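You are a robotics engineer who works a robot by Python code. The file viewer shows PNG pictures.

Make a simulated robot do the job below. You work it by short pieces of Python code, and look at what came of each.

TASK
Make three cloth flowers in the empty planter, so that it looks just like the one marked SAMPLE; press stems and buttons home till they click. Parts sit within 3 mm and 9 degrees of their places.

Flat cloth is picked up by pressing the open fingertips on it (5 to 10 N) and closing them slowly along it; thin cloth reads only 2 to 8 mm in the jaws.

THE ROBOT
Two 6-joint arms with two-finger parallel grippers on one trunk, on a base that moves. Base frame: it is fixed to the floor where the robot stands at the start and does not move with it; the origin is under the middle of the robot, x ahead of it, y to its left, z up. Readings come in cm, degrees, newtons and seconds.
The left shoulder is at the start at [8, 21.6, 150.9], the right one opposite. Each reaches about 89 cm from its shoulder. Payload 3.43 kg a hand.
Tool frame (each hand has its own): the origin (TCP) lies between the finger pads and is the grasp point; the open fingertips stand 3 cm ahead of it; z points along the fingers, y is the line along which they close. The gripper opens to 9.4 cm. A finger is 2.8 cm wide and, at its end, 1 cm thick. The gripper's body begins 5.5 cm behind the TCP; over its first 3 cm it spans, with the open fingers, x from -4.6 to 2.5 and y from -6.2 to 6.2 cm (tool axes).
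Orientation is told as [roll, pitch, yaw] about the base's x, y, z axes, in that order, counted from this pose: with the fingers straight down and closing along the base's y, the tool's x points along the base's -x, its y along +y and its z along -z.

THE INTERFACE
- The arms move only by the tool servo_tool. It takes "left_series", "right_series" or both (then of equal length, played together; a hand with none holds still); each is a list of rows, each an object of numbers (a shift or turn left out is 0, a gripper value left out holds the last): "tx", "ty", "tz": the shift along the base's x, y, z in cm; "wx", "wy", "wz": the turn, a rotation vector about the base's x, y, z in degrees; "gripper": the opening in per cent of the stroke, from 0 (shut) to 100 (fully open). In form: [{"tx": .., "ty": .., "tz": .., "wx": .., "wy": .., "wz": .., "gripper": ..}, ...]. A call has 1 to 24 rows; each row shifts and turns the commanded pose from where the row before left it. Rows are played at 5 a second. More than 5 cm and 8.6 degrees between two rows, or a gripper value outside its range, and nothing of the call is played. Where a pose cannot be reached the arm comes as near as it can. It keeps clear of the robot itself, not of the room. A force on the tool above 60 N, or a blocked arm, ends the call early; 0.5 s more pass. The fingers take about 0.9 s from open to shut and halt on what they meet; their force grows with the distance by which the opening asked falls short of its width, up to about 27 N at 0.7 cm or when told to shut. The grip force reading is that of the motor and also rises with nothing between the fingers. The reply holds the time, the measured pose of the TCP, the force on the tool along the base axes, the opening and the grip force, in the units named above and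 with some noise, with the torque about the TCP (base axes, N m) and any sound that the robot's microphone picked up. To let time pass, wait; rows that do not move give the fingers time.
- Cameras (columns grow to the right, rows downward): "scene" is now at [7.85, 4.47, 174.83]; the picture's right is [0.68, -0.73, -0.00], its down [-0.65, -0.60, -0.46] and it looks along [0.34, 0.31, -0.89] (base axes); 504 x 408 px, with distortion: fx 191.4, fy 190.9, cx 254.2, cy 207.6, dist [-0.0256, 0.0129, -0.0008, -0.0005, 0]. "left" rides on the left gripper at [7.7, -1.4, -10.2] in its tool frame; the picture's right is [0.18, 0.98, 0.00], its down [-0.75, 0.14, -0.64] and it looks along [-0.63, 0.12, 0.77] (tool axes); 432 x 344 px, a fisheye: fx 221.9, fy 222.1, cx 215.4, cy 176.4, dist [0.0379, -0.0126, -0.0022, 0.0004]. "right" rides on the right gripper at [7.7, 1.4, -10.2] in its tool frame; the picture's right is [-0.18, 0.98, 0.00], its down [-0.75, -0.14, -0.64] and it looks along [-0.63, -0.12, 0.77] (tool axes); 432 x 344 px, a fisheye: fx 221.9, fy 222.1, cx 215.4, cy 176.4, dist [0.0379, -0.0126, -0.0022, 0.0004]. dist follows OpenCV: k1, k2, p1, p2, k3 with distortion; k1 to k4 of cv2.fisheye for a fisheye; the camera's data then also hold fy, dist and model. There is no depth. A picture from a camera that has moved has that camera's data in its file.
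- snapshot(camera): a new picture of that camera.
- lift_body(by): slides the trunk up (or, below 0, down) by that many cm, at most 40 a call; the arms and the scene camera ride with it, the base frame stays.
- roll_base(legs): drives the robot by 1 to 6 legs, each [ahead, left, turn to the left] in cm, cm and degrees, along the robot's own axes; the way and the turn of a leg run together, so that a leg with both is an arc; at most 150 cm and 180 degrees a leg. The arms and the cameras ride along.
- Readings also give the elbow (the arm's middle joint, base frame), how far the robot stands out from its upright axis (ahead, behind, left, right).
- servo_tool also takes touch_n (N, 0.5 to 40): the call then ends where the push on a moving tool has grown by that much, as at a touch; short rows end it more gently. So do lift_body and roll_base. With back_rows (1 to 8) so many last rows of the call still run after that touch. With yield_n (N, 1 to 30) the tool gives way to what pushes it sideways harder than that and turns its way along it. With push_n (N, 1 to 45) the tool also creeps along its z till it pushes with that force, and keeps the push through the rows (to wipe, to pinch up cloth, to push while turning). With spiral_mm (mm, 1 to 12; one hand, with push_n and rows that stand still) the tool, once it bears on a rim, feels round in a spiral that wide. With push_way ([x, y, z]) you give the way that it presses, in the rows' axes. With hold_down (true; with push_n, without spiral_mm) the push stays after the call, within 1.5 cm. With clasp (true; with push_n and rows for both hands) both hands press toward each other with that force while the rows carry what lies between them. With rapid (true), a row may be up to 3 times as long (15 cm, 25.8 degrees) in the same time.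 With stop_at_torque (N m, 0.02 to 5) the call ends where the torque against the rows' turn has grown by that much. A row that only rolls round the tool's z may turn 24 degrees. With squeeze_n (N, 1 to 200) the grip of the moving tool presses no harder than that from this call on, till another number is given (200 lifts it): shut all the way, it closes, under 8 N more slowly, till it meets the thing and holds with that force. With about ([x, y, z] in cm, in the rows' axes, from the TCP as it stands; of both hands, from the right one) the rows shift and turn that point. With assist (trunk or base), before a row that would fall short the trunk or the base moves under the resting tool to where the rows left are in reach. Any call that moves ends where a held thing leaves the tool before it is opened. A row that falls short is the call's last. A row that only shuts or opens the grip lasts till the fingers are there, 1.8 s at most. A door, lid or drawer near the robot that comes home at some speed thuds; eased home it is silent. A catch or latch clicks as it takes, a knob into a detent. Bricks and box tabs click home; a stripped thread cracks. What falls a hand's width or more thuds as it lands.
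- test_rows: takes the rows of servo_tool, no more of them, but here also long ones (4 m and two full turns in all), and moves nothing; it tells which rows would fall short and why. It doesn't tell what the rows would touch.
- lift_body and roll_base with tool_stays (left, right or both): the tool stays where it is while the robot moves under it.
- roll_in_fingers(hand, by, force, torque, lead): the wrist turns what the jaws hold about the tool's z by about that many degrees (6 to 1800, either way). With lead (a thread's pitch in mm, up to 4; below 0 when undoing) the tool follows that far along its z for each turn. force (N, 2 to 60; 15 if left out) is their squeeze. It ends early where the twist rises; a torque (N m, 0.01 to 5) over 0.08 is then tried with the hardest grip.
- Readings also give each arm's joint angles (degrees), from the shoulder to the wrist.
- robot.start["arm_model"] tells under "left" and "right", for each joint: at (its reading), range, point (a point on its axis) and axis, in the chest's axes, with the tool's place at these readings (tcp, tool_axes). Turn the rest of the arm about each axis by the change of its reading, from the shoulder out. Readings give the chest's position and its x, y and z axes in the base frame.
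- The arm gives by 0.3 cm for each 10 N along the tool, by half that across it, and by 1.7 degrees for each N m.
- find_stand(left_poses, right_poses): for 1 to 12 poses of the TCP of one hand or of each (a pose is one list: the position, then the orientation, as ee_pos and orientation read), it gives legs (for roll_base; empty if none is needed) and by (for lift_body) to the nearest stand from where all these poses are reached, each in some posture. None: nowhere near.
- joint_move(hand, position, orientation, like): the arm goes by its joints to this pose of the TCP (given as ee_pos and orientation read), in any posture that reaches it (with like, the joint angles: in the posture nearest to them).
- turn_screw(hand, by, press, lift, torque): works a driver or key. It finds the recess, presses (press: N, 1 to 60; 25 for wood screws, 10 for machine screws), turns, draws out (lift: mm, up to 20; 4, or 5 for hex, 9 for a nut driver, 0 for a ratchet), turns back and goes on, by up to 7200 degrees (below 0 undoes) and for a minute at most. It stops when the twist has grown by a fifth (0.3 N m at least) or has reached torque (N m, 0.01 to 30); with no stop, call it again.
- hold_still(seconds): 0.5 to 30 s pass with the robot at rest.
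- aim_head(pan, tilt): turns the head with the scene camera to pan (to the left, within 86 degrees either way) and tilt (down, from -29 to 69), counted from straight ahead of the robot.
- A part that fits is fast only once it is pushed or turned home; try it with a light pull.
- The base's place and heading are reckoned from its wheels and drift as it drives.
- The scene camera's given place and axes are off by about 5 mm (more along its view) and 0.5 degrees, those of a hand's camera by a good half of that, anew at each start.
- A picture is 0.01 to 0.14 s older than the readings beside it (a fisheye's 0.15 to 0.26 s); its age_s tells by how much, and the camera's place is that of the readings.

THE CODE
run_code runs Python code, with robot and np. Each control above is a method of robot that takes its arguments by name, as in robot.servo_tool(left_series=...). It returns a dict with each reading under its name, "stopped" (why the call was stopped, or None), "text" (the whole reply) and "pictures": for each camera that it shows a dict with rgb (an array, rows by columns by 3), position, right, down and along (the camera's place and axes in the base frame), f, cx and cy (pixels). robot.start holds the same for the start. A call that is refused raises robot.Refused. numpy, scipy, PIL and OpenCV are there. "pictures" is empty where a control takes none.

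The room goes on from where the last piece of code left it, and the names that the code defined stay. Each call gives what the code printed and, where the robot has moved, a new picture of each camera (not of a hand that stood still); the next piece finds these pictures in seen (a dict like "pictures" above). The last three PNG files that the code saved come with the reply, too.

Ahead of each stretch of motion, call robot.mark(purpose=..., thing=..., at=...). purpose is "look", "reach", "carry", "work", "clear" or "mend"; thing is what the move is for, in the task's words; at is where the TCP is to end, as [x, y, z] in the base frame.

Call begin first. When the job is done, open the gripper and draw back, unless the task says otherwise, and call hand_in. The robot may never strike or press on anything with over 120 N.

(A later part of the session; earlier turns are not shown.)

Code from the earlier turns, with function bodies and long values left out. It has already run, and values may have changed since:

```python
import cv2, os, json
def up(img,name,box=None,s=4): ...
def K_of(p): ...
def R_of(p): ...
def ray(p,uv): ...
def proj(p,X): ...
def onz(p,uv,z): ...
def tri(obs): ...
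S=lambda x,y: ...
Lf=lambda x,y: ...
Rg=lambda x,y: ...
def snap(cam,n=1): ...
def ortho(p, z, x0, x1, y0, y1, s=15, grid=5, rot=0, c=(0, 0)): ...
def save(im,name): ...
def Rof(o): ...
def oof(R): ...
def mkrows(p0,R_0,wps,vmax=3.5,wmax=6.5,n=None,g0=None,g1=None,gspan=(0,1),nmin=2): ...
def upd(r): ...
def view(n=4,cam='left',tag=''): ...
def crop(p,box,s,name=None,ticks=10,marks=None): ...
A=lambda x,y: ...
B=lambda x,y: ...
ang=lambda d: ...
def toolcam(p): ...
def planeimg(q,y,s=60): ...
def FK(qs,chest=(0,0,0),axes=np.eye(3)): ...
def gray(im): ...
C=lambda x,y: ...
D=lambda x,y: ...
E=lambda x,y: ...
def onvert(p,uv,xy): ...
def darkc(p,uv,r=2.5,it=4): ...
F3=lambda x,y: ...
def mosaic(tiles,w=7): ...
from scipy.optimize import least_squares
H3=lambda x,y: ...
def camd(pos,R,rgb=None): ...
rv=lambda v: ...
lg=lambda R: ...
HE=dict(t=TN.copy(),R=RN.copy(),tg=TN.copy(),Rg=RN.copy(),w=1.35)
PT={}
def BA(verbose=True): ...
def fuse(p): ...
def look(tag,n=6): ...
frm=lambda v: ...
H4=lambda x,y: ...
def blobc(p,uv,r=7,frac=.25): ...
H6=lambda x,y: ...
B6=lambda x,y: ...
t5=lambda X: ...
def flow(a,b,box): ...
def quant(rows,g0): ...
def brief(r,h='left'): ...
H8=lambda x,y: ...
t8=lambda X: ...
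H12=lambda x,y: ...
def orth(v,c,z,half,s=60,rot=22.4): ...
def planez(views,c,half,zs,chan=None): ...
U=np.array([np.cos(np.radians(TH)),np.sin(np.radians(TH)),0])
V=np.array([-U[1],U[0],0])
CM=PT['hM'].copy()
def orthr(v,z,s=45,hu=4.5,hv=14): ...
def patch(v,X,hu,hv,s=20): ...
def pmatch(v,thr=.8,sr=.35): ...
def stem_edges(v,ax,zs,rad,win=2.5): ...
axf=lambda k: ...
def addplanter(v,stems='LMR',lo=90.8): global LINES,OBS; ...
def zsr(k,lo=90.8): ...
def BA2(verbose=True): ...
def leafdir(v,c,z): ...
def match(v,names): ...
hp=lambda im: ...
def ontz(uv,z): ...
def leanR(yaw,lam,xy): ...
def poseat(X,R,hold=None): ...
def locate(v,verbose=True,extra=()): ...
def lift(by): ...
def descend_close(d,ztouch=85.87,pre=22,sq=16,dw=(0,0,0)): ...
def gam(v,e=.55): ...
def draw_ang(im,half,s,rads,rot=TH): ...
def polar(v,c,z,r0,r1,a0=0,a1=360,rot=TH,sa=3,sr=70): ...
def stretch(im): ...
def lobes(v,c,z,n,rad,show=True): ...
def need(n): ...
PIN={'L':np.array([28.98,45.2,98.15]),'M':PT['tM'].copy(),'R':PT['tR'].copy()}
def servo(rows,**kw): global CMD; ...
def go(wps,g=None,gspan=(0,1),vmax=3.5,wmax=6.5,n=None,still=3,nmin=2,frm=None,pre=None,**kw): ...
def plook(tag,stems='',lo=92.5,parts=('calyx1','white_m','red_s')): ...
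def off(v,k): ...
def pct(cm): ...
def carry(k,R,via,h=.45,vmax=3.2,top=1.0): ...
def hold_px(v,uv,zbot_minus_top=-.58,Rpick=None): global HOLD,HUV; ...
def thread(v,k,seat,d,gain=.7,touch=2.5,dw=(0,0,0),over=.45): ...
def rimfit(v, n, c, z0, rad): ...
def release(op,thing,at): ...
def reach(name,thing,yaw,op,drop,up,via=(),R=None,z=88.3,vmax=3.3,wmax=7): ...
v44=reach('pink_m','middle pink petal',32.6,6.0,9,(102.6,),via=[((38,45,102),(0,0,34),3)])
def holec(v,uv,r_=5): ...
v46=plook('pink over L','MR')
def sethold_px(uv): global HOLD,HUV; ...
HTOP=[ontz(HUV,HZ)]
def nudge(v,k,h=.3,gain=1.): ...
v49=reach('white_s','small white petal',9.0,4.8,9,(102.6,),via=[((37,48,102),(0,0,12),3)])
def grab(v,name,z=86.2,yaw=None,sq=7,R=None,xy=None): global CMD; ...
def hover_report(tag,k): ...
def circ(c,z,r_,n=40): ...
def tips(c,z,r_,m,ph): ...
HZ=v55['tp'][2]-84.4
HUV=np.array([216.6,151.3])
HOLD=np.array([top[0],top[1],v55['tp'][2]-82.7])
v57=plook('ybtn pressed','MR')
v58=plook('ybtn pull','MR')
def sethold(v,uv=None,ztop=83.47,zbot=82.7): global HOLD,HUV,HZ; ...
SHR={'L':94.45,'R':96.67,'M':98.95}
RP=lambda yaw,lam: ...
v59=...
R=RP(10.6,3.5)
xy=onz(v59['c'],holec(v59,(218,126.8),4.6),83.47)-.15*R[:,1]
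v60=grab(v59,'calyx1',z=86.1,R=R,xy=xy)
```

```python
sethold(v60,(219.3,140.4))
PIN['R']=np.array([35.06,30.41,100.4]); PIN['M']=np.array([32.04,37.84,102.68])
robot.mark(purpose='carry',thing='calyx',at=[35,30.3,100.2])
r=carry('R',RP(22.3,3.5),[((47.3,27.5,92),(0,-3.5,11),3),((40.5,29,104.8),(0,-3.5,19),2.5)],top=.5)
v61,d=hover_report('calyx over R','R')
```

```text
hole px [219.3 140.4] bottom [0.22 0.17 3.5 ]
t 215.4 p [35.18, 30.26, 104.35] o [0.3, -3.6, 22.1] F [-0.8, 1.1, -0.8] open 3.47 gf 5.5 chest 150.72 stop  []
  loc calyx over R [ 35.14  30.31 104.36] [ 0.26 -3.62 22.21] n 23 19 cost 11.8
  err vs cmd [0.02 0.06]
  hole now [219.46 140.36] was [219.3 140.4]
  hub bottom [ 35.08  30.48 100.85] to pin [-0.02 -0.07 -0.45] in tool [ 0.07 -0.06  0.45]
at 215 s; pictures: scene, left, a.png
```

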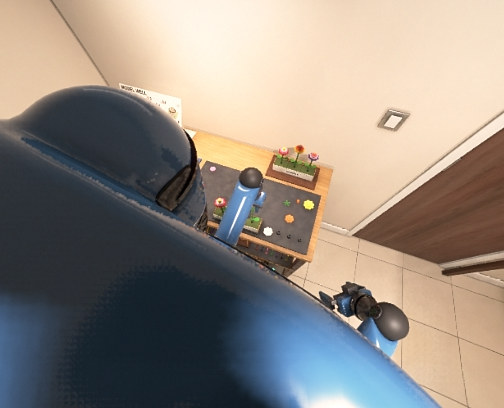

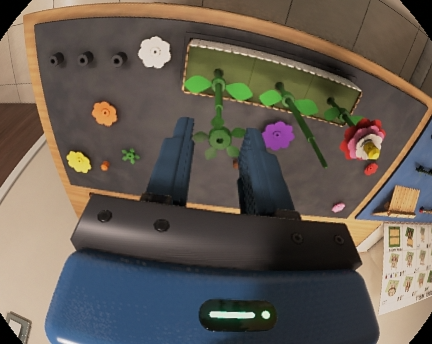

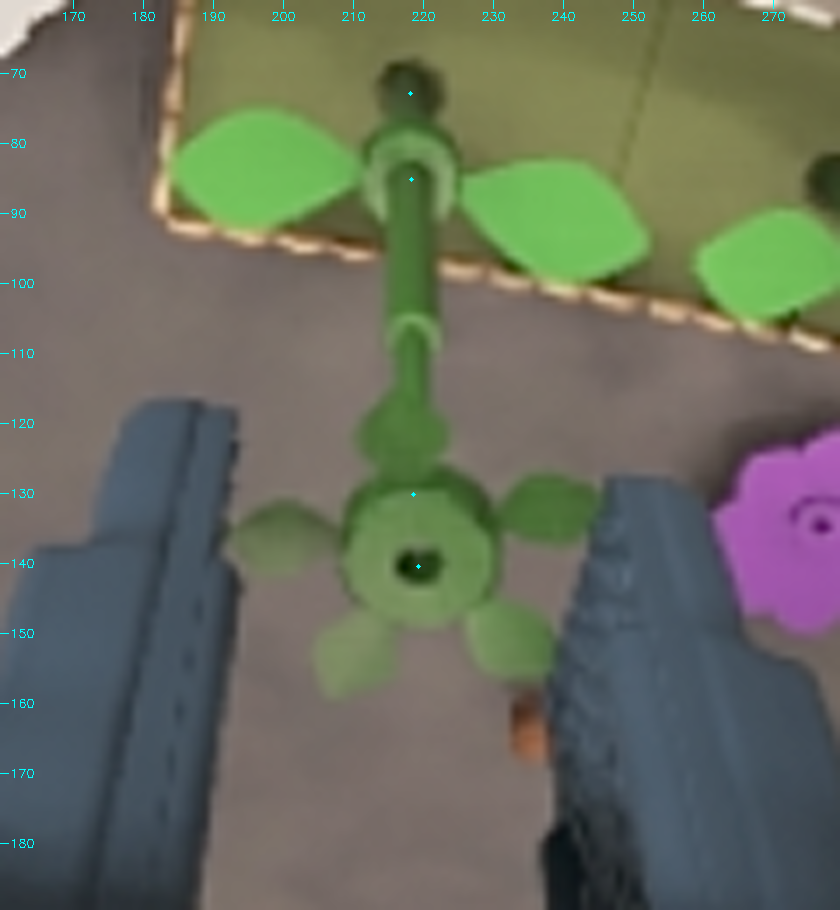

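```python
v62=thread(v61,'R',SHR['R'],d,gain=.6)
crop(gam(v62,.8),(160,80,280,190),7,'a.png',marks=list(proj(v62['c'],[PIN['R']])))
```

```text
t 218.5 p [35.16, 30.22, 100.17] o [0.3, -3.6, 22.1] F [0.4, -1.0, 1.0] open 3.47 gf 6.1 chest 150.72 stop stopped in row 13 (left hand): the force on the tool changed by as much as was asked; the  []
  F [2.1, 0.6, 0.6]
  loc threaded R [ 35.1   30.21 100.16] [ 0.4  -3.68 22.22] n 19 21 cost 5.3
  err vs cmd [-0.01 -0.01]
  hub bottom [35.04 30.39 96.65] to pin [0.02 0.02 3.75] in tool [-0.27  0.04 -3.74]
at 219 s; pictures: scene, left, a.png
```

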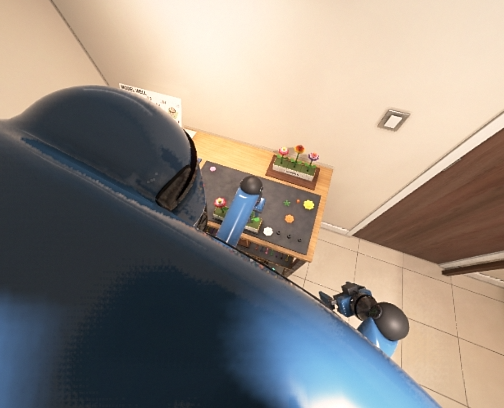

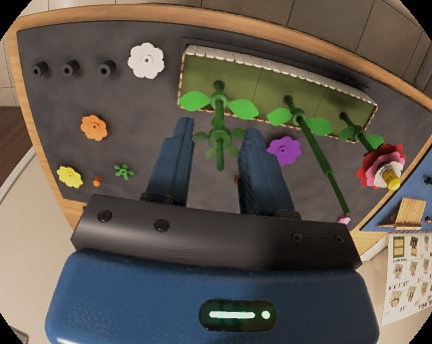

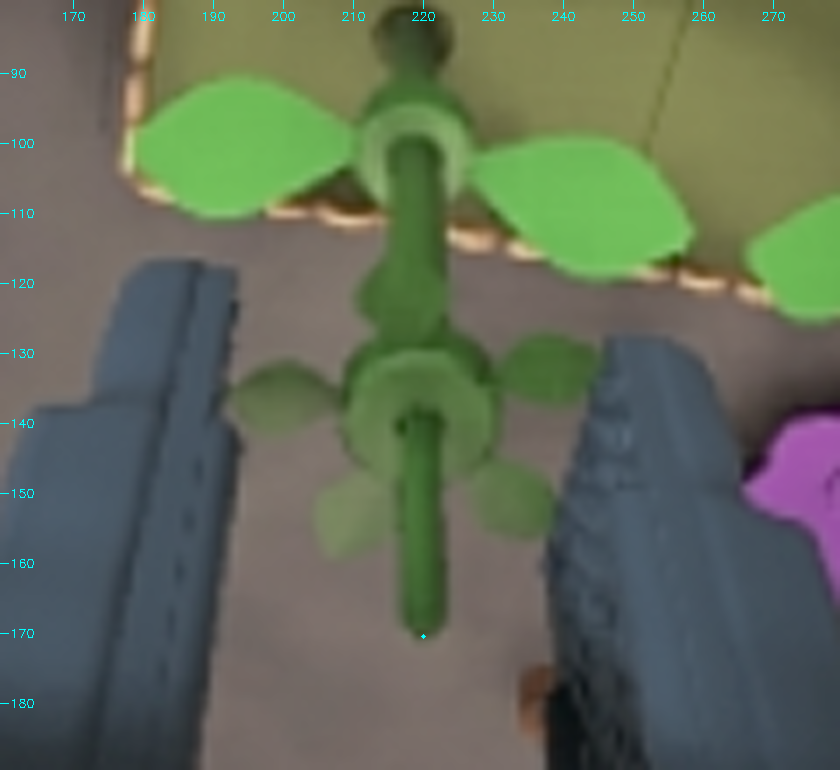

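```python
print('rail',ontz((92,195),-5.5),ontz((346,223),-5.5),'blue',ontz((77,250),-8.5),ontz((355,269),-8.5))
ct=camd(HE['t'],HE['R'])
for uv in [(46,325),(378,330),(72,238),(361,263),(77,250),(355,269)]:
    d_=ray(ct,uv)[0]; print(uv,[ (ct['position']+d_*(x_-ct['position'][0])/d_[0]).round(1) for x_ in (2.5,3.0)])
def boxd(Pt,lo,hi): return np.linalg.norm(np.maximum(np.maximum(lo-Pt,Pt-hi),0),axis=1)
def obstacles(done):
    o=[]
    for k in 'LMR':
        c=PIN[k]; o.append(np.array([[c[0],c[1],z] for z in np.arange(86,c[2]+(1 if k in done else 0),.3)]))
        o.append(np.array([np.r_[(c+V*s+U*u)[:2],91+abs(s)*.35] for s in np.arange(-3.7,3.8,.4) for u in(-1,1)]))
        if k in done: o+= [circ(c,SHR[k]+2.05,2.95),circ(c,SHR[k]+2.7,2.35)]
        o.append(circ(c,SHR[k]+.7,1.9))
    o.append(np.array([np.r_[(CM+V*s+U*u)[:2],87.1] for s in np.arange(-12.2,12.3,.4) for u in(-3.2,3.2)]+[np.r_[(CM+V*s+U*u)[:2],87.1] for s in(-12.2,12.2) for u in np.arange(-3.2,3.3,.4)]))
    return np.vstack(o)
def clear(p,R,done,op):
    Pt=(obstacles(done)-p)@R
    B={'fing':((-1.5,-op/2-2.0,-5.5),(1.5,op/2+2.0,3.2)),'rail':((-4.6,-6.2,-8.5),(2.5,6.2,-5.5)),'blue':((-5.2,-6.2,-17),(3.2,6.2,-8.5)),'cam':((2.5,-4,-15),(10.5,1.5,-8))}
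    return {n:round(float(boxd(Pt,np.array(lo),np.array(hi)).min()),1) for n,(lo,hi) in B.items()}
for yaw in [-125.1,-80.1,-35.1,54.9,99.9,144.9,189.9]:
    for lam in [0,3.5]:
        print(yaw,lam,[clear(np.r_[PT['purple'][:2],z],RP(yaw,lam),'L',6.8) for z in (86.2,90)])
for yaw in [-44+25.71*k for k in range(-1,7)]: print('white',round(yaw,1),clear(np.r_[PT['white_m'][:2],86.2],RP(yaw,3.5),'LR',5.8))
crop(seen['scene'],(315,275,390,350),12,'a.png')
```

```text
rail [ 2.29 -4.69 -5.5 ] [ 2.4   4.75 -5.5 ] blue [ 4.18 -3.36 -8.5 ] [ 4.31  2.21 -8.5 ]
(46, 325) [array([ 2.5, -4.4, -9.9]), array([ 3. , -4.1, -9.9])]
(378, 330) [array([ 2.5,  4.3, -9.8]), array([ 3. ,  3.8, -9.8])]
(72, 238) [array([ 2.5, -4.5, -7.4]), array([ 3. , -4.2, -7.6])]
(361, 263) [array([ 2.5,  4.5, -7.4]), array([ 3. ,  4. , -7.7])]
(77, 250) [array([ 2.5, -4.2, -7.7]), array([ 3. , -4. , -7.9])]
(355, 269) [array([ 2.5,  4.1, -7.6]), array([ 3. ,  3.6, -7.8])]
-125.1 0 [{'fing': 1.8, 'rail': 0.8, 'blue': 0.0, 'cam': 6.3}, {'fing': 1.8, 'rail': 0.0, 'blue': 1.4, 'cam': 6.5}]
-125.1 3.5 [{'fing': 1.8, 'rail': 0.9, 'blue': 0.0, 'cam': 6.8}, {'fing': 1.6, 'rail': 0.0, 'blue': 1.7, 'cam': 6.8}]
-80.1 0 [{'fing': 0.4, 'rail': 1.3, 'blue': 0.2, 'cam': 3.0}, {'fing': 0.4, 'rail': 0.8, 'blue': 0.2, 'cam': 3.4}]
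-80.1 3.5 [{'fing': 0.4, 'rail': 1.4, 'blue': 0.5, 'cam': 3.1}, {'fing': 0.4, 'rail': 0.8, 'blue': 0.4, 'cam': 3.4}]
-35.1 0 [{'fing': 0.6, 'rail': 1.7, 'blue': 1.7, 'cam': 0.0}, {'fing': 0.6, 'rail': 2.1, 'blue': 1.7, 'cam': 0.8}]
-35.1 3.5 [{'fing': 0.6, 'rail': 1.5, 'blue': 1.7, 'cam': 0.0}, {'fing': 0.7, 'rail': 2.1, 'blue': 1.7, 'cam': 0.2}]
54.9 0 [{'fing': 1.8, 'rail': 2.0, 'blue': 0.4, 'cam': 0.0}, {'fing': 1.8, 'rail': 0.9, 'blue': 1.7, 'cam': 0.0}]
54.9 3.5 [{'fing': 1.7, 'rail': 1.7, 'blue': 0.0, 'cam': 0.0}, {'fing': 2.0, 'rail': 0.6, 'blue': 1.3, 'cam': 0.0}]
99.9 0 [{'fing': 0.4, 'rail': 1.7, 'blue': 0.8, 'cam': 4.0}, {'fing': 0.4, 'rail': 0.8, 'blue': 1.3, 'cam': 4.0}]
99.9 3.5 [{'fing': 0.4, 'rail': 1.6, 'blue': 0.7, 'cam': 3.6}, {'fing': 0.5, 'rail': 0.8, 'blue': 0.9, 'cam': 3.7}]
144.9 0 [{'fing': 0.6, 'rail': 0.6, 'blue': 0.5, 'cam': 7.5}, {'fing': 0.6, 'rail': 1.1, 'blue': 1.7, 'cam': 7.5}]
144.9 3.5 [{'fing': 0.7, 'rail': 0.8, 'blue': 1.1, 'cam': 7.9}, {'fing': 0.5, 'rail': 1.4, 'blue': 1.7, 'cam': 7.8}]
189.9 0 [{'fing': 3.4, 'rail': 2.5, 'blue': 1.2, 'cam': 9.5}, {'fing': 3.4, 'rail': 2.1, 'blue': 1.2, 'cam': 9.6}]
189.9 3.5 [{'fing': 3.4, 'rail': 2.8, 'blue': 2.0, 'cam': 10.1}, {'fing': 3.2, 'rail': 2.5, 'blue': 1.7, 'cam': 10.1}]
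white -69.7 {'fing': 3.0, 'rail': 2.3, 'blue': 2.0, 'cam': 0.0}
white -44.0 {'fing': 1.3, 'rail': 1.1, 'blue': 0.9, 'cam': 0.0}
white -18.3 {'fing': 0.0, 'rail': 0.0, 'blue': 0.0, 'cam': 2.8}
white 7.4 {'fing': 0.0, 'rail': 0.0, 'blue': 0.0, 'cam': 4.1}
white 33.1 {'fing': 0.0, 'rail': 0.0, 'blue': 0.0, 'cam': 5.5}
white 58.8 {'fing': 0.0, 'rail': 0.0, 'blue': 0.0, 'cam': 6.7}
white 84.6 {'fing': 1.6, 'rail': 0.2, 'blue': 0.8, 'cam': 7.7}
white 110.3 {'fing': 3.1, 'rail': 0.9, 'blue': 1.5, 'cam': 8.3}
at 219 s; pictures: a.png
```

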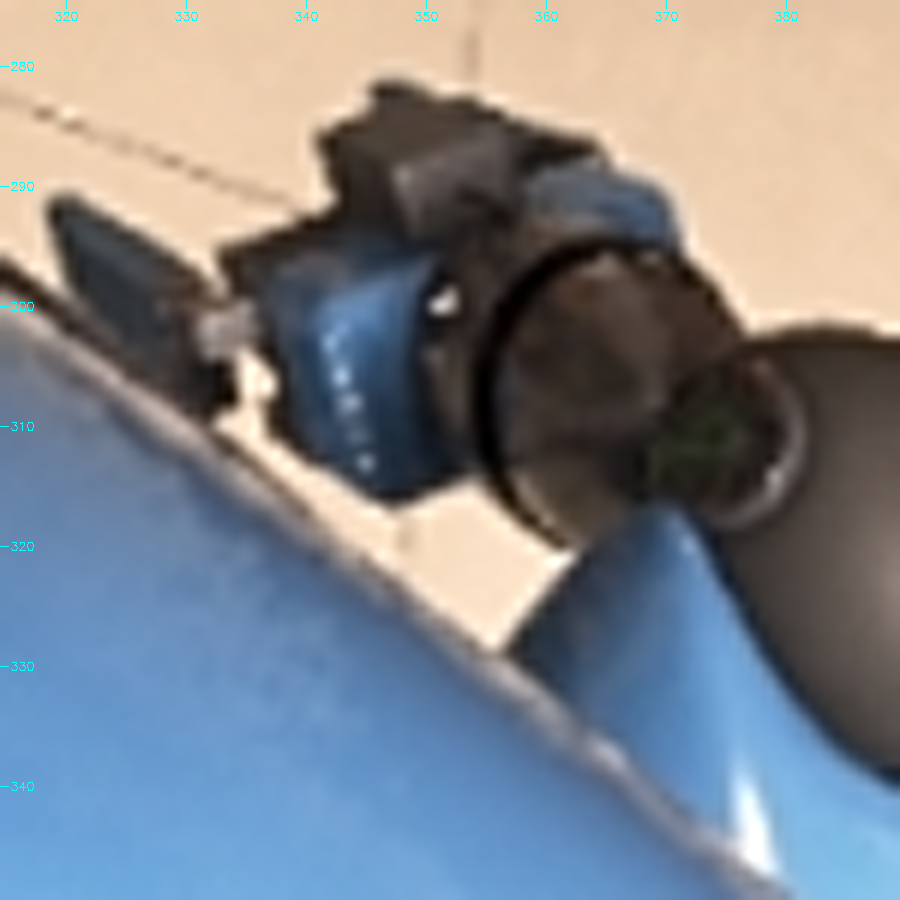

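```python
for uv in [(259,38),(330,43),(263,36)]:
    X=onz(v59['c'],uv,83.2)-CM; print('frame',X@U,X@V)
print('purple',(PT['purple']-CM)@U,(PT['purple']-CM)@V,'white',(PT['white_m']-CM)@U,(PT['white_m']-CM)@V)
CMD=v62['tp'][:2].copy()
release(4.4,'calyx',[35.1,30.2,104.6])
x=PT['purple']; R=RP(99.9,3.5)
v63=reach('purple','large purple petal',99.9,6.5,0,(104.6,),via=[((42.5,34,103.5),(0,-3.5,55),4),((x[0]+.6,x[1],99.5),(0,-3.5,99.9),2.5)],R=R,wmax=7.3,z=88.5)
```

```text
frame 3.9476161585345384 -12.95048444524095
frame 3.7301186149084016 -8.043161315187348
frame 3.7994197794192868 -12.701742444371387
purple 9.175782016532914 3.7280946216818496 white -0.8907977113103646 -16.842743349966543
t 219.8 p [35.13, 30.2, 100.13] o [0.2, -3.6, 22.2] F [0.8, 0.1, 0.0] open 4.33 gf 0.0 chest 150.72 stop  []
t 223.8 p [39.13, 44.67, 88.64] o [-0.1, -3.3, 99.8] F [-0.8, -0.3, -0.1] open 6.45 gf 0.1 chest 150.72 stop  []
over purple tool [39.12 44.61 88.62] [-0.13 -3.32 99.83]
purple [ 1.1 -0.5]; 
  loc over purple [39.18 44.67 88.63] [-0.14 -3.33 99.82] n 1 0 cost 2.2
  err [-0.07  0.05]
  lobes (8, np.float64(32.48514394316157)) 32.40101279606853
at 224 s; pictures: scene, left, a.png
```

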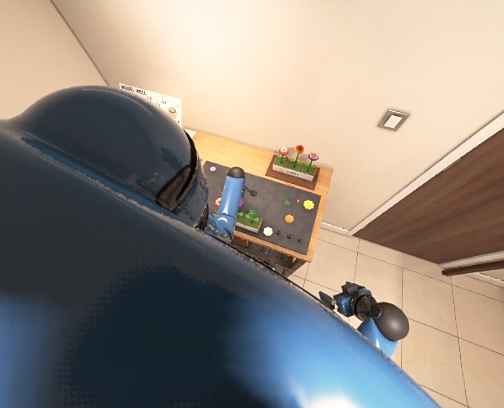

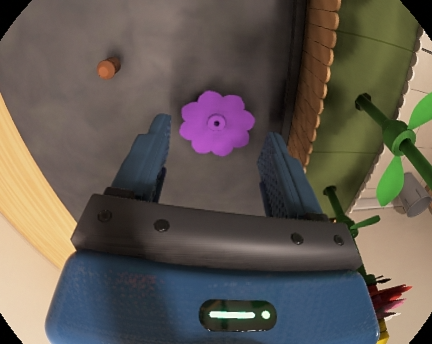

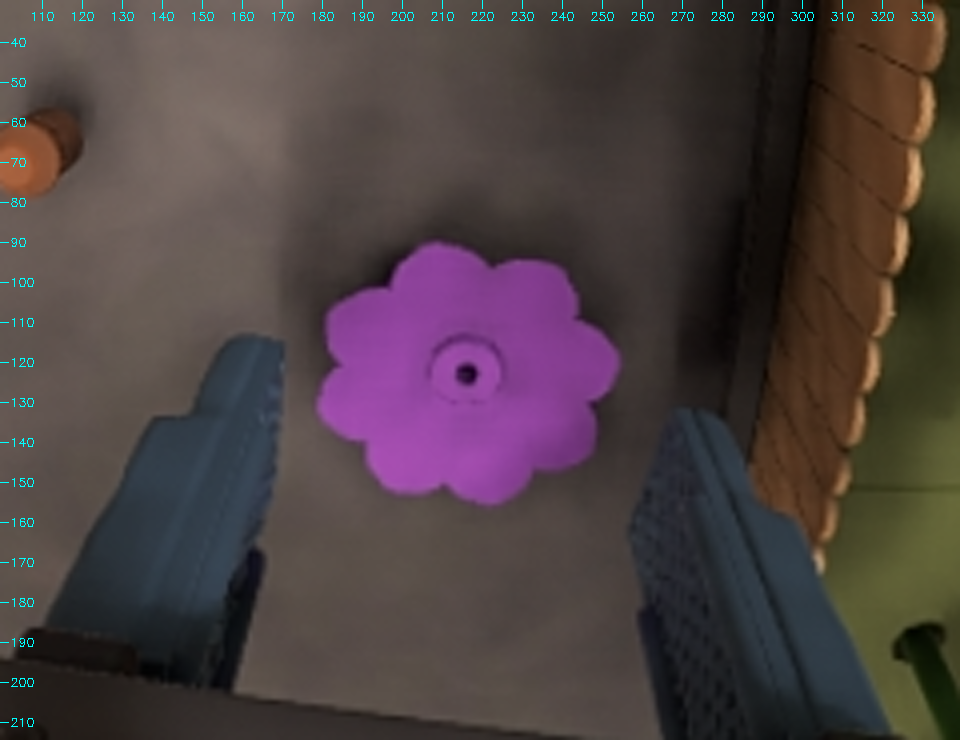

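```python
v64=grab(v63,'purple',z=86.25,R=RP(99.9,3.5))
```

```text
move [ 0.08 -0.08 -2.38] [0.15 0.17 0.09]
t 225.3 p [39.22, 44.67, 86.09] o [0.3, -3.8, 100.1] F [-0.2, -0.8, 0.3] open 6.45 gf 0.0 chest 150.72 stop  []
t 227.0 p [39.2, 44.64, 86.12] o [0.2, -3.8, 100.1] F [0.8, 1.1, 1.5] open 5.44 gf 5.4 chest 150.73 stop  []
grip purple tool [39.23 44.55 86.2 ] [  0.22  -3.78 100.12]

  loc grip purple [39.23 44.55 86.2 ] [  0.22  -3.78 100.12] n 0 0 cost 2.5
  hole px [216.63 142.39] bottom [0.03 0.01 3.5 ]
at 227 s; pictures: scene, left, a.png
```

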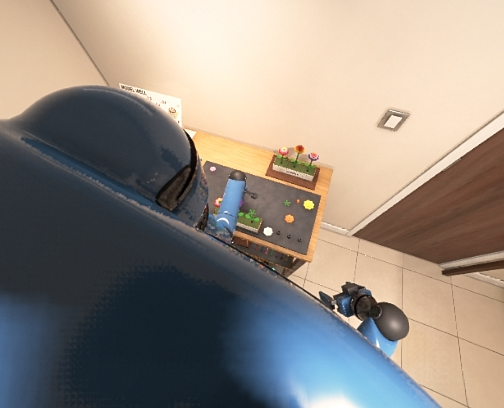

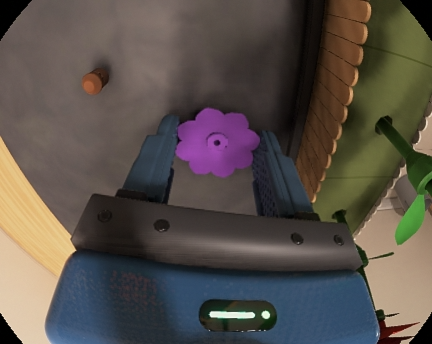

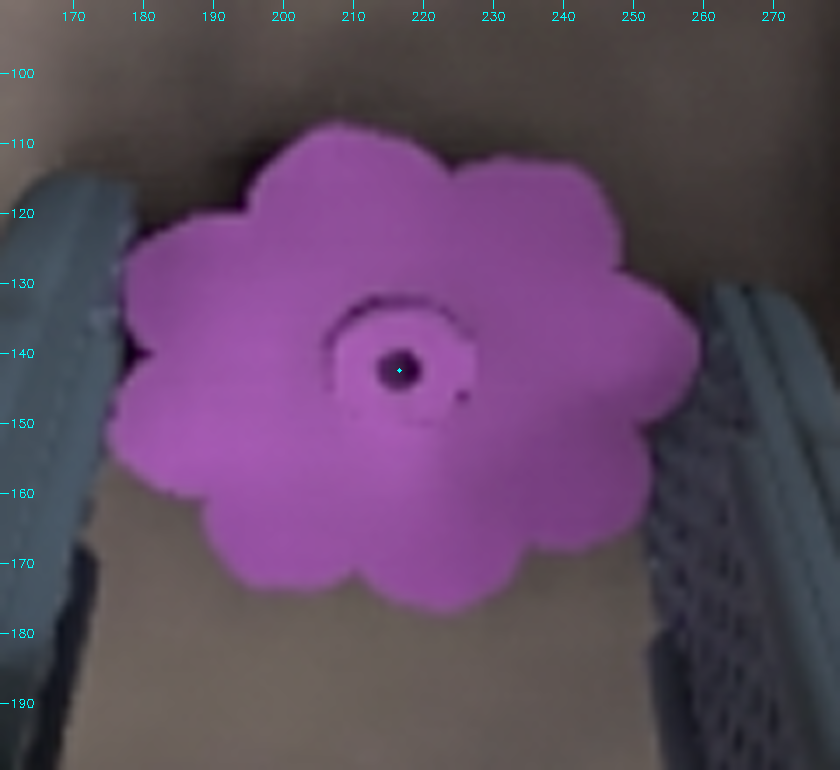

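```python
robot.mark(purpose='carry',thing='large purple petal',at=[35,30.3,100.9])
r=carry('R',RP(34.1,3.8),[((40.2,44.8,98.5),(0,-3.8,99.9),3),((42.5,34.5,104.7),(0,-3.8,52),3.5)],top=.5)
v65,d=hover_report('purple over R','R')
```

```text
t 230.9 p [35.09, 30.36, 104.39] o [-0.1, -3.8, 34.2] F [-0.4, 0.6, -0.4] open 5.44 gf 5.0 chest 150.72 stop  []
  loc purple over R [ 35.04  30.26 104.46] [-0.14 -3.73 34.16] n 22 21 cost 9.4
  err vs cmd [ 0.13 -0.03]
  hole now [216.41 142.51] was [216.63 142.39]
  hub bottom [ 35.2   30.37 100.97] to pin [-0.14  0.04 -0.57] in tool [0.13 0.11 0.56]
at 231 s; pictures: scene, left, a.png
```

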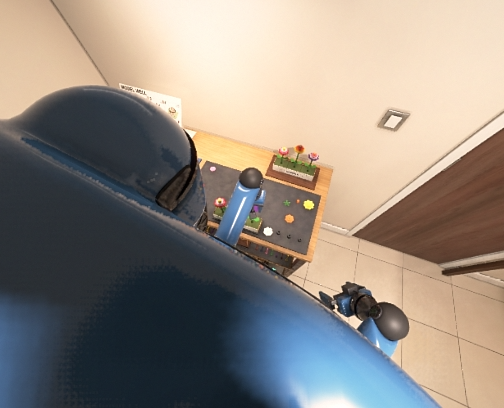

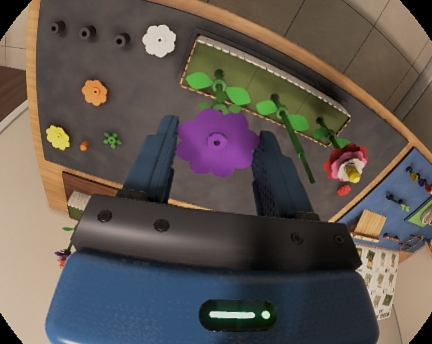

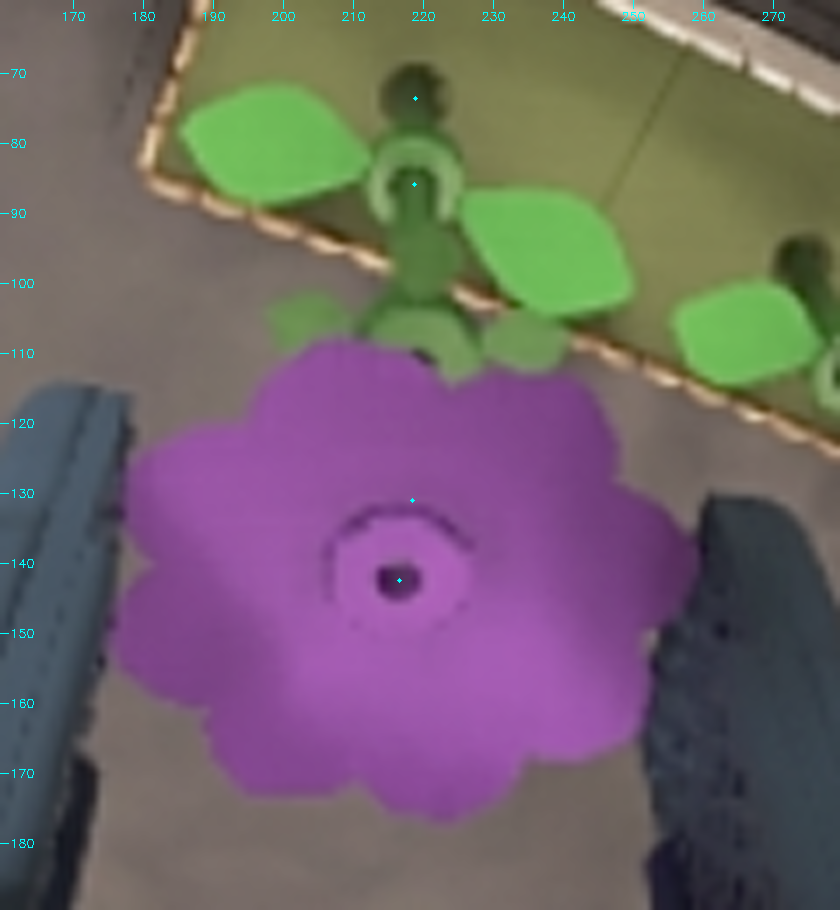

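```python
v66,d=nudge(v65,'R',h=.3,gain=.85)
if np.hypot(d[0],d[1])<.14:
    v67=thread(v66,'R',SHR['R']+.75,d,gain=.6)
    crop(gam(v67,.8),(160,80,280,190),7,'a.png',marks=list(proj(v67['c'],[PIN['R']])))
```

```text
t 231.9 p [34.79, 30.2, 104.12] o [-0.1, -3.8, 34.2] F [0.2, -0.3, -0.4] open 5.44 gf 5.0 chest 150.72 stop  []
  loc near R [ 34.86  30.26 104.22] [-0.13 -3.76 34.22] n 21 20 cost 10.8
  err vs cmd [ 0.07 -0.06]
  hub bottom [ 35.02  30.37 100.72] to pin [ 0.04  0.04 -0.32] in tool [-0.03  0.01  0.33]
t 234.8 p [35.02, 30.37, 100.88] o [-0.1, -3.8, 34.2] F [1.3, 0.3, 1.4] open 5.44 gf 5.8 chest 150.72 stop stopped in row 12 (left hand): the force on the tool changed by as much as was asked; the  []
  F [-0.8, -0.2, 1.5]
  loc threaded R [ 34.91  30.3  100.96] [-0.13 -3.79 34.22] n 17 20 cost 10.4
  err vs cmd [ 0.1  -0.04]
  hub bottom [35.08 30.42 97.46] to pin [-0.02 -0.01  2.94] in tool [-0.18 -0.   -2.94]
at 235 s; pictures: scene, left, a.png
```

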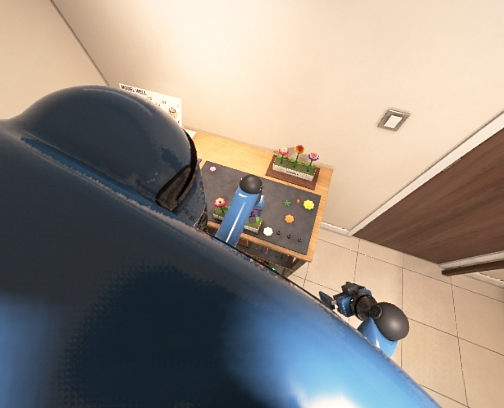

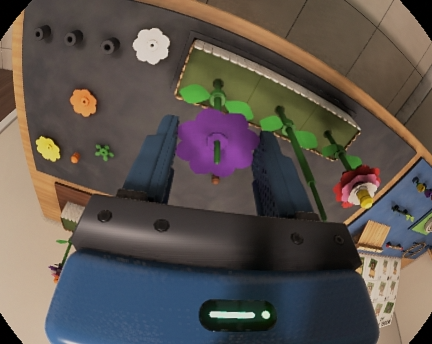

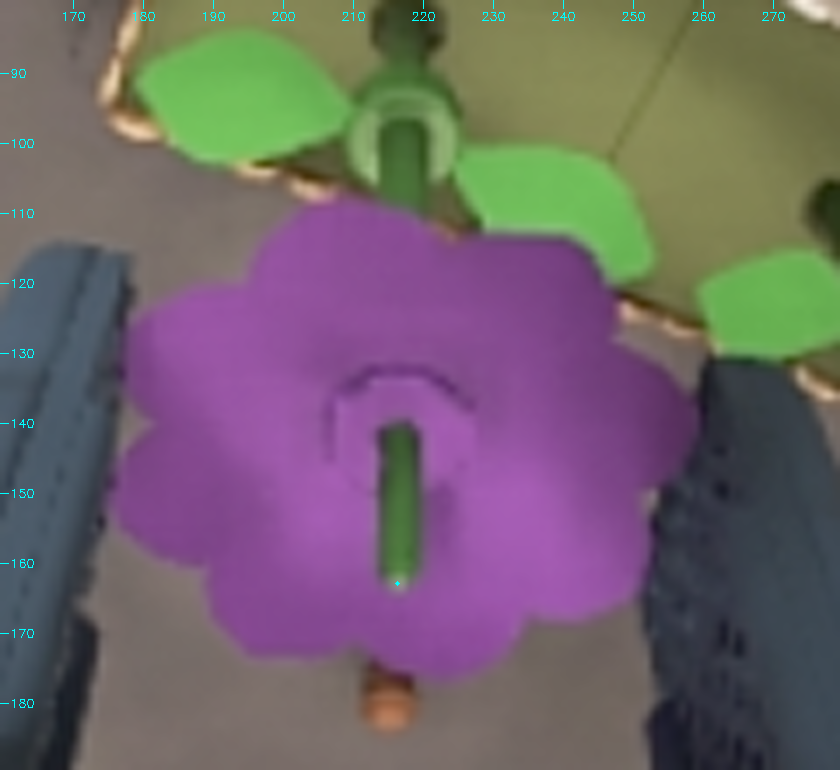

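```python
CMD=v67['tp'][:2].copy()
release(6.3,'large purple petal',[34.9,30.3,104.5])
x=PT['white_m']; R=RP(110.3,6)
v68=reach('white_m','middle white petal',110.3,5.7,0,(104.5,),via=[((36.6,25,103.4),(0,-4.5,68),2.5),((x[0]+.3,x[1]-.7,99),(0,-6,110.3),2)],R=R,wmax=7.3,z=88.5)
```

```text
t 236.1 p [35.04, 30.38, 100.85] o [-0.1, -3.8, 34.2] F [-0.1, -0.1, -0.7] open 6.22 gf 0.0 chest 150.72 stop  []
t 240.8 p [37.75, 21.65, 88.98] o [0.1, -5.9, 110.0] F [-0.7, 0.1, -0.5] open 5.64 gf 0.1 chest 150.72 stop  []
over white_m tool [37.79 21.58 88.87] [  0.11  -5.95 109.99]
white_m [0.3 0.5]; orange [-0.5 -0.4]; 
  loc over white_m [37.79 21.61 88.78] [  0.1   -5.96 110.  ] n 2 0 cost 4.3
  err [ 0.01 -0.06]
  lobes (7, np.float64(45.7942877762554)) 46.02317419580493
at 241 s; pictures: scene, left, a.png
```

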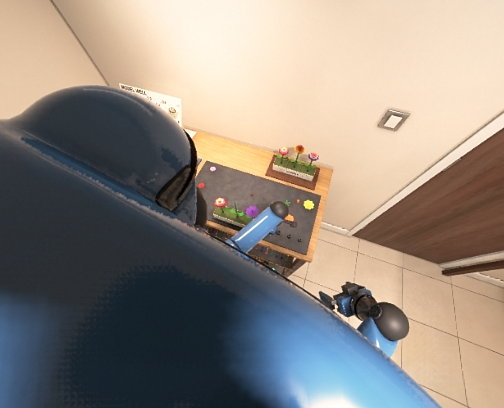

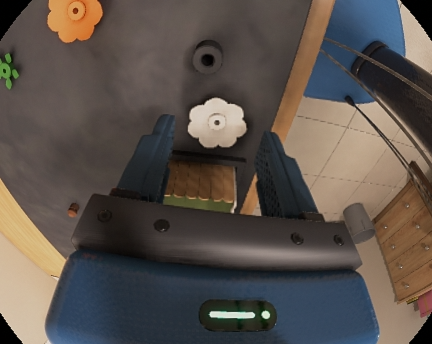

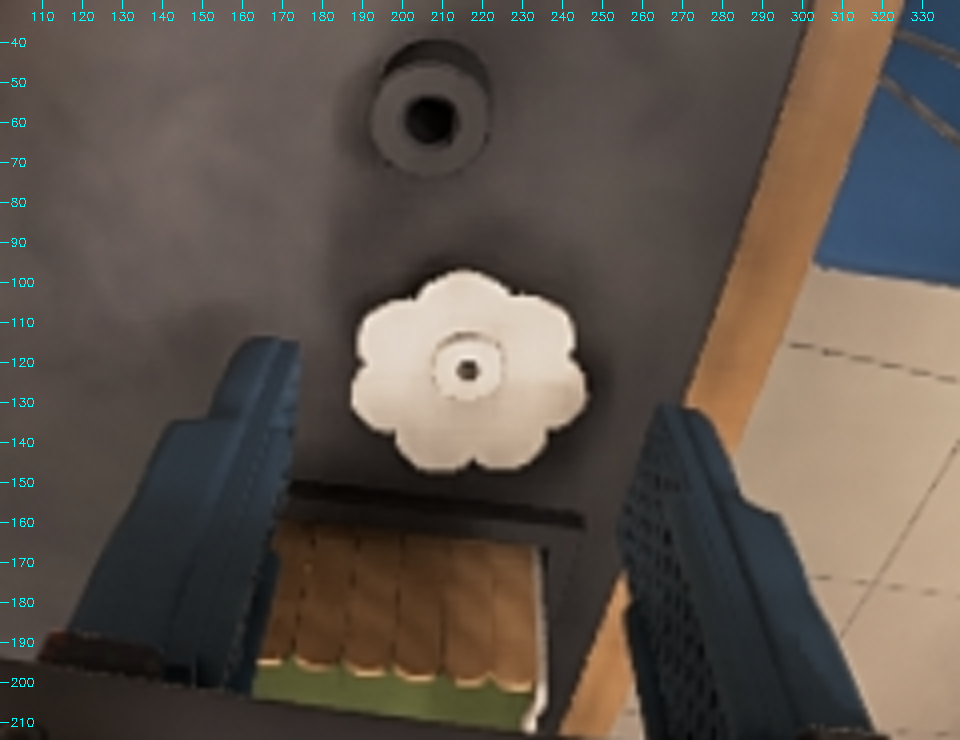

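```python
R=RP(110.2,6); xy=onz(v68['c'],holec(v68,(216.5,122),4.6),83.47)+.1*R[:,1]
v69=grab(v68,'white_m',z=86.25,R=R,xy=xy)
```

```text
move [-0.09  0.03 -2.53] [ 0.07 -0.08  0.19]
t 242.3 p [37.5, 21.72, 86.03] o [0.1, -5.9, 110.0] F [0.0, -0.1, -0.8] open 5.64 gf 0.0 chest 150.72 stop  []
t 244.5 p [37.57, 21.7, 86.11] o [-0.4, -6.1, 110.4] F [0.4, 1.4, 2.2] open 4.38 gf 6.1 chest 150.72 stop  []
grip white_m tool [37.62 21.65 86.08] [ -0.33  -6.08 110.36]
orange [ 0.5 -0.1]; 
  loc grip white_m [37.65 21.65 86.1 ] [ -0.34  -6.08 110.36] n 1 0 cost 2.8
  hole px [216.07 142.59] bottom [ 0.1  -0.03  3.41]
at 245 s; pictures: scene, left, a.png
```

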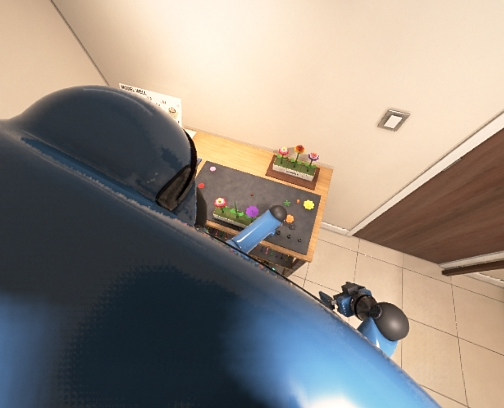

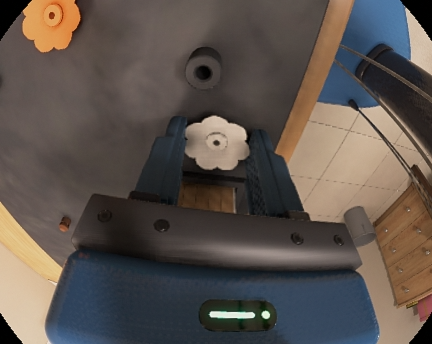

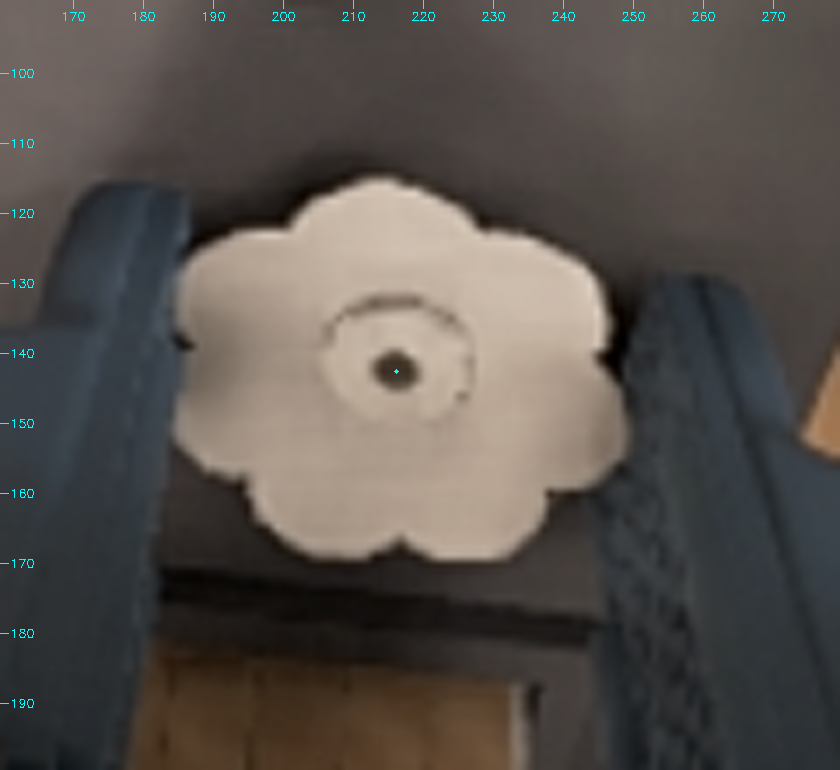

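```python
robot.mark(purpose='carry',thing='middle white petal',at=[34.8,30.3,102.2])
r=carry('R',RP(15.4,6.05),[((38,20.9,95),(0,-6,108),3),((37.3,23.3,104.5),(0,-6,38),2.5)],top=.5)
v70,d=hover_report('white over R','R')
```

```text
t 249.0 p [34.79, 30.54, 104.21] o [0.2, -5.8, 15.4] F [0.8, -0.2, -0.6] open 4.34 gf 5.1 chest 150.72 stop  []
  loc white over R [ 34.82  30.42 104.18] [ 0.2  -5.83 15.45] n 18 18 cost 9.1
  err vs cmd [0.02 0.05]
  hole now [216.53 142.51] was [216.07 142.59]
  hub bottom [ 35.07  30.47 100.78] to pin [-0.01 -0.06 -0.38] in tool [ 0.06 -0.06  0.38]
at 249 s; pictures: scene, left, a.png
```

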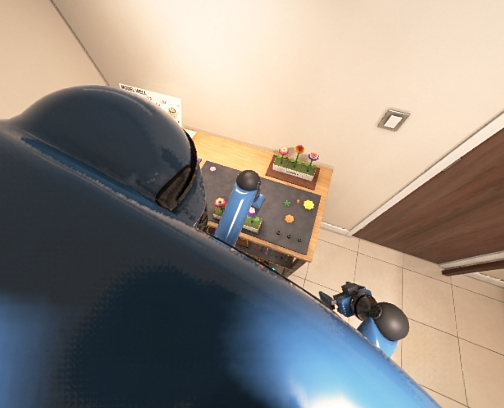

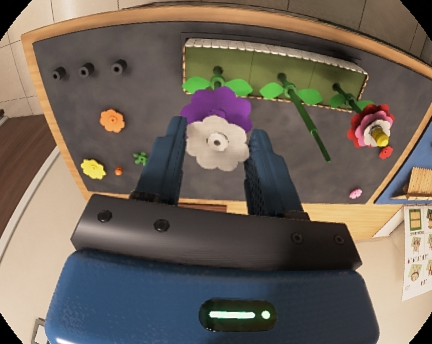

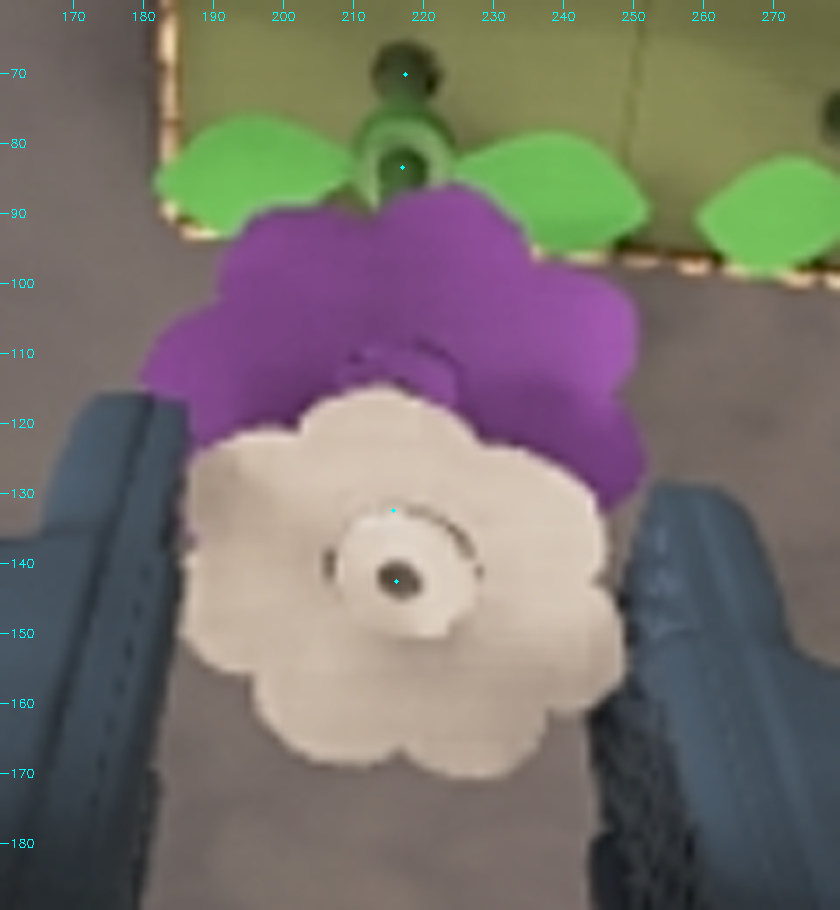

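```python
def edge_along(img,u0,dirn,span,col=None):
    ss=np.arange(-span,span+.01,.15)
    p=cv2.remap(img,(u0[0]+ss*dirn[0]).astype(np.float32)[None],(u0[1]+ss*dirn[1]).astype(np.float32)[None],cv2.INTER_CUBIC)[0]
    g=np.linalg.norm(np.gradient(cv2.GaussianBlur(p[None],(0,0),3)[0],axis=0),axis=1)/.15
    k=g.argmax(); return u0+ss[k]*dirn,g[k]
CONE={7:(2.33,.45),8:(2.92,.5),6:(1.72,.17),5:(1.85,0.)}
def make_outline(v,c,m,ph):
    rad,hh=CONE[m]; zf=lambda r_:hh-(rad-r_)*(hh+.2)/(rad-.75)
    img=v['rgb'].astype(np.float32); out={}
    for a in np.arange(0,360,360/m/12):
        A_=np.radians(a+ph); rr=np.arange(rad*.75,rad*1.15,.01)
        X=np.stack([c[0]+rr*np.cos(A_),c[1]+rr*np.sin(A_),83.47+zf(rr)],1); uv=proj(v['c'],X).astype(np.float32)
        p=cv2.remap(img,uv[None,:,0],uv[None,:,1],cv2.INTER_CUBIC); g=np.linalg.norm(np.gradient(cv2.GaussianBlur(p,(0,0),3)[0],axis=0),axis=1)
        out.setdefault(int(round(a/(360/m/12)))%12,[]).append(rr[g.argmax()])
    r12=np.array([np.median(out[i]) for i in range(12)]); aa=np.arange(12*m)*360/m/12; r_=np.tile(r12,m)
    return np.stack([r_*np.cos(np.radians(aa)),r_*np.sin(np.radians(aa)),zf(r_)],1),r12
OUT={}
OUT[7],r12=make_outline(v44,onz(v44['c'],holec(v44,(214.7,125.3),4.6),83.47),7,19.9); print(r12)
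OUT[8],r12=make_outline(v63,onz(v63['c'],holec(v63,(216.3,123),4.6),83.47),8,32.4); print(r12)
OUT[6],r12=make_outline(v49,onz(v49['c'],holec(v49,(216.5,126),4.6),83.47),6,9.5); print(r12)
def fitpetal(v,m,ph,X0,huv,name=None,op=None):
    img=v['rgb'].astype(np.float32); x=np.zeros(6); Rb=rv([0,0,ph]); M=OUT[m]
    f=lambda x,Pp:X0+x[:3]+(rv(x[3:])@Rb@Pp.T).T
    for span in(3.5,2.5,1.6):
        W=f(x,M); uv=proj(v['c'],W); t=np.roll(uv,-1,0)-np.roll(uv,1,0); n=np.c_[t[:,1],-t[:,0]]; n/=np.linalg.norm(n,axis=1)[:,None]
        yt=((W-v['tp'])@v['tR'])[:,1]; keep=[]; E=[]
        for i in range(len(M)):
            if i%12==6 or (op and (yt[i]<-op/2+.3 or yt[i]>op/2-.1)): continue
            e,g=edge_along(img,uv[i],n[i],span)
            if g>12: keep.append(i); E.append(e)
        E=np.array(E)
        res=lambda x:np.r_[((proj(v['c'],f(x,M[keep]))-E)*n[keep]).sum(1)/.3,(proj(v['c'],f(x,np.zeros((1,3))))[0]-huv)/.15,x[2]/.15]
        s=least_squares(res,x,loss='soft_l1'); x=s.x
    print('  petal shift',x[:3],'tilt/yaw (base)',x[3:],'in tool',v['tR'].T@x[3:],'n',len(keep),'cost',round(s.cost,1))
    if name: crop(gam(v,.8),(165,95,270,190),8,name,marks=list(proj(v['c'],f(x,M))))
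    return X0+x[:3],rv(x[3:])
fitpetal(v46,7,2.4,v46['tp']+v46['tR']@ontz((215,143.6),2.68),np.array([215,143.6]),op=4.37)
fitpetal(v69,7,46,v69['tp']+v69['tR']@HTOP[0],HUV,op=4.37)
Xw,Rw=fitpetal(v70,7,2.6,v70['tp']+v70['tR']@HTOP[0],np.array([216.5,142.4]),'a.png',op=4.34)
```

```text
[2.3  2.28 2.24 2.21 2.13 2.08 1.97 2.06 2.14 2.19 2.24 2.31]
[2.88 2.88 2.8  2.74 2.65 2.54 2.43 2.52 2.66 2.72 2.79 2.87]
[1.73 1.7  1.67 1.65 1.61 1.55 1.49 1.56 1.63 1.66 1.68 1.71]
  petal shift [-0.06 -0.02  0.09] tilt/yaw (base) [-1.19  1.52 -0.36] in tool [0.75 1.78 0.36] n 56 cost 26.7
  petal shift [ 0.   -0.01 -0.03] tilt/yaw (base) [-1.35  4.38 -0.67] in tool [-4.47 -0.25  1.15] n 56 cost 19.0
  petal shift [-0.03  0.03 -0.04] tilt/yaw (base) [10.6   3.4  -0.78] in tool [-10.98   0.45   1.91] n 56 cost 16.9
at 249 s; pictures: a.png
```

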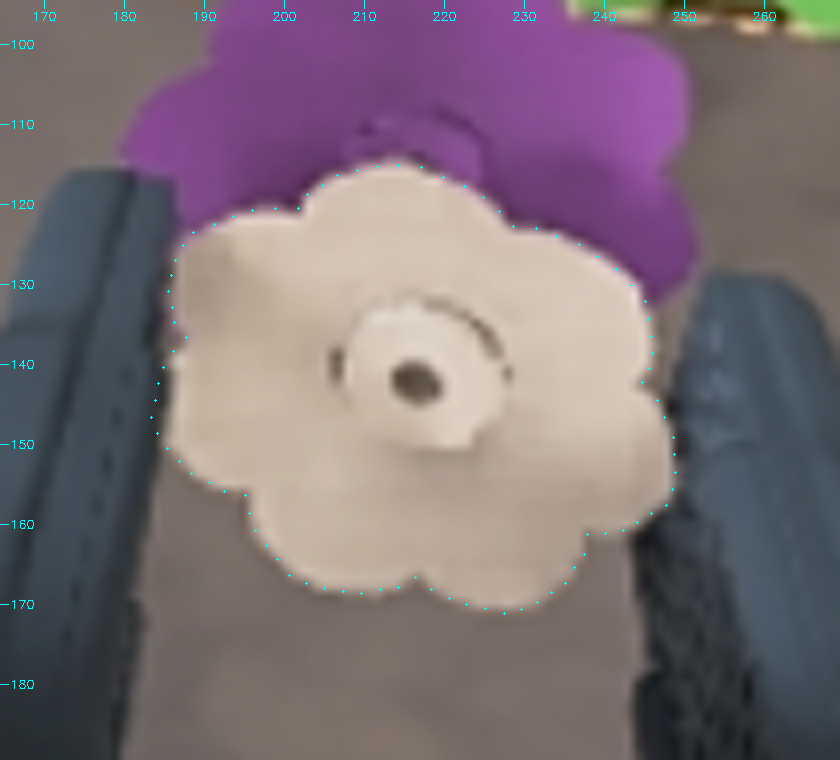

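```python
bore=Xw+Rw@np.array([0,0,-.6]); d=PIN['R']-bore; print(bore,d)
ab=Xw+Rw@np.array([0,0,-.45])-v70['tp']; ax_=-np.array([10.6,3.4,0])/11.13
rows=[dict(tx=d[0]*.8,ty=d[1]*.85,tz=-.1),dict(tz=-.3),dict(tz=-.3)]
for dz,a in [(-.2,2.5),(-.2,2.5),(-.25,2.5),(-.25,1.5)]: rows.append(dict(tz=dz,wx=ax_[0]*a,wy=ax_[1]*a))
robot.mark(purpose='carry',thing='middle white petal',at=[34.85,30.7,102.5])
r=servo(rows+[dict(tx=0)],touch_n=3.5,about=[float(a) for a in ab])
v71=plook('white on R','M',)
crop(gam(v71,.8),(160,80,280,190),7,'a.png',marks=list(proj(v71['c'],[PIN['R']])))
```

```text
[ 35.01  30.61 100.92] [ 0.05 -0.2  -0.52]
t 250.9 p [34.83, 30.74, 102.62] o [-8.8, -6.2, 16.4] F [-0.9, -0.2, -0.5] open 4.34 gf 5.0 chest 150.72 stop  []
  loc white on R [ 34.76  30.76 102.65] [-8.7  -6.16 16.34] n 19 18 cost 14.1
  err vs cmd [-0.08  0.56]
at 251 s; pictures: scene, left, a.png
```

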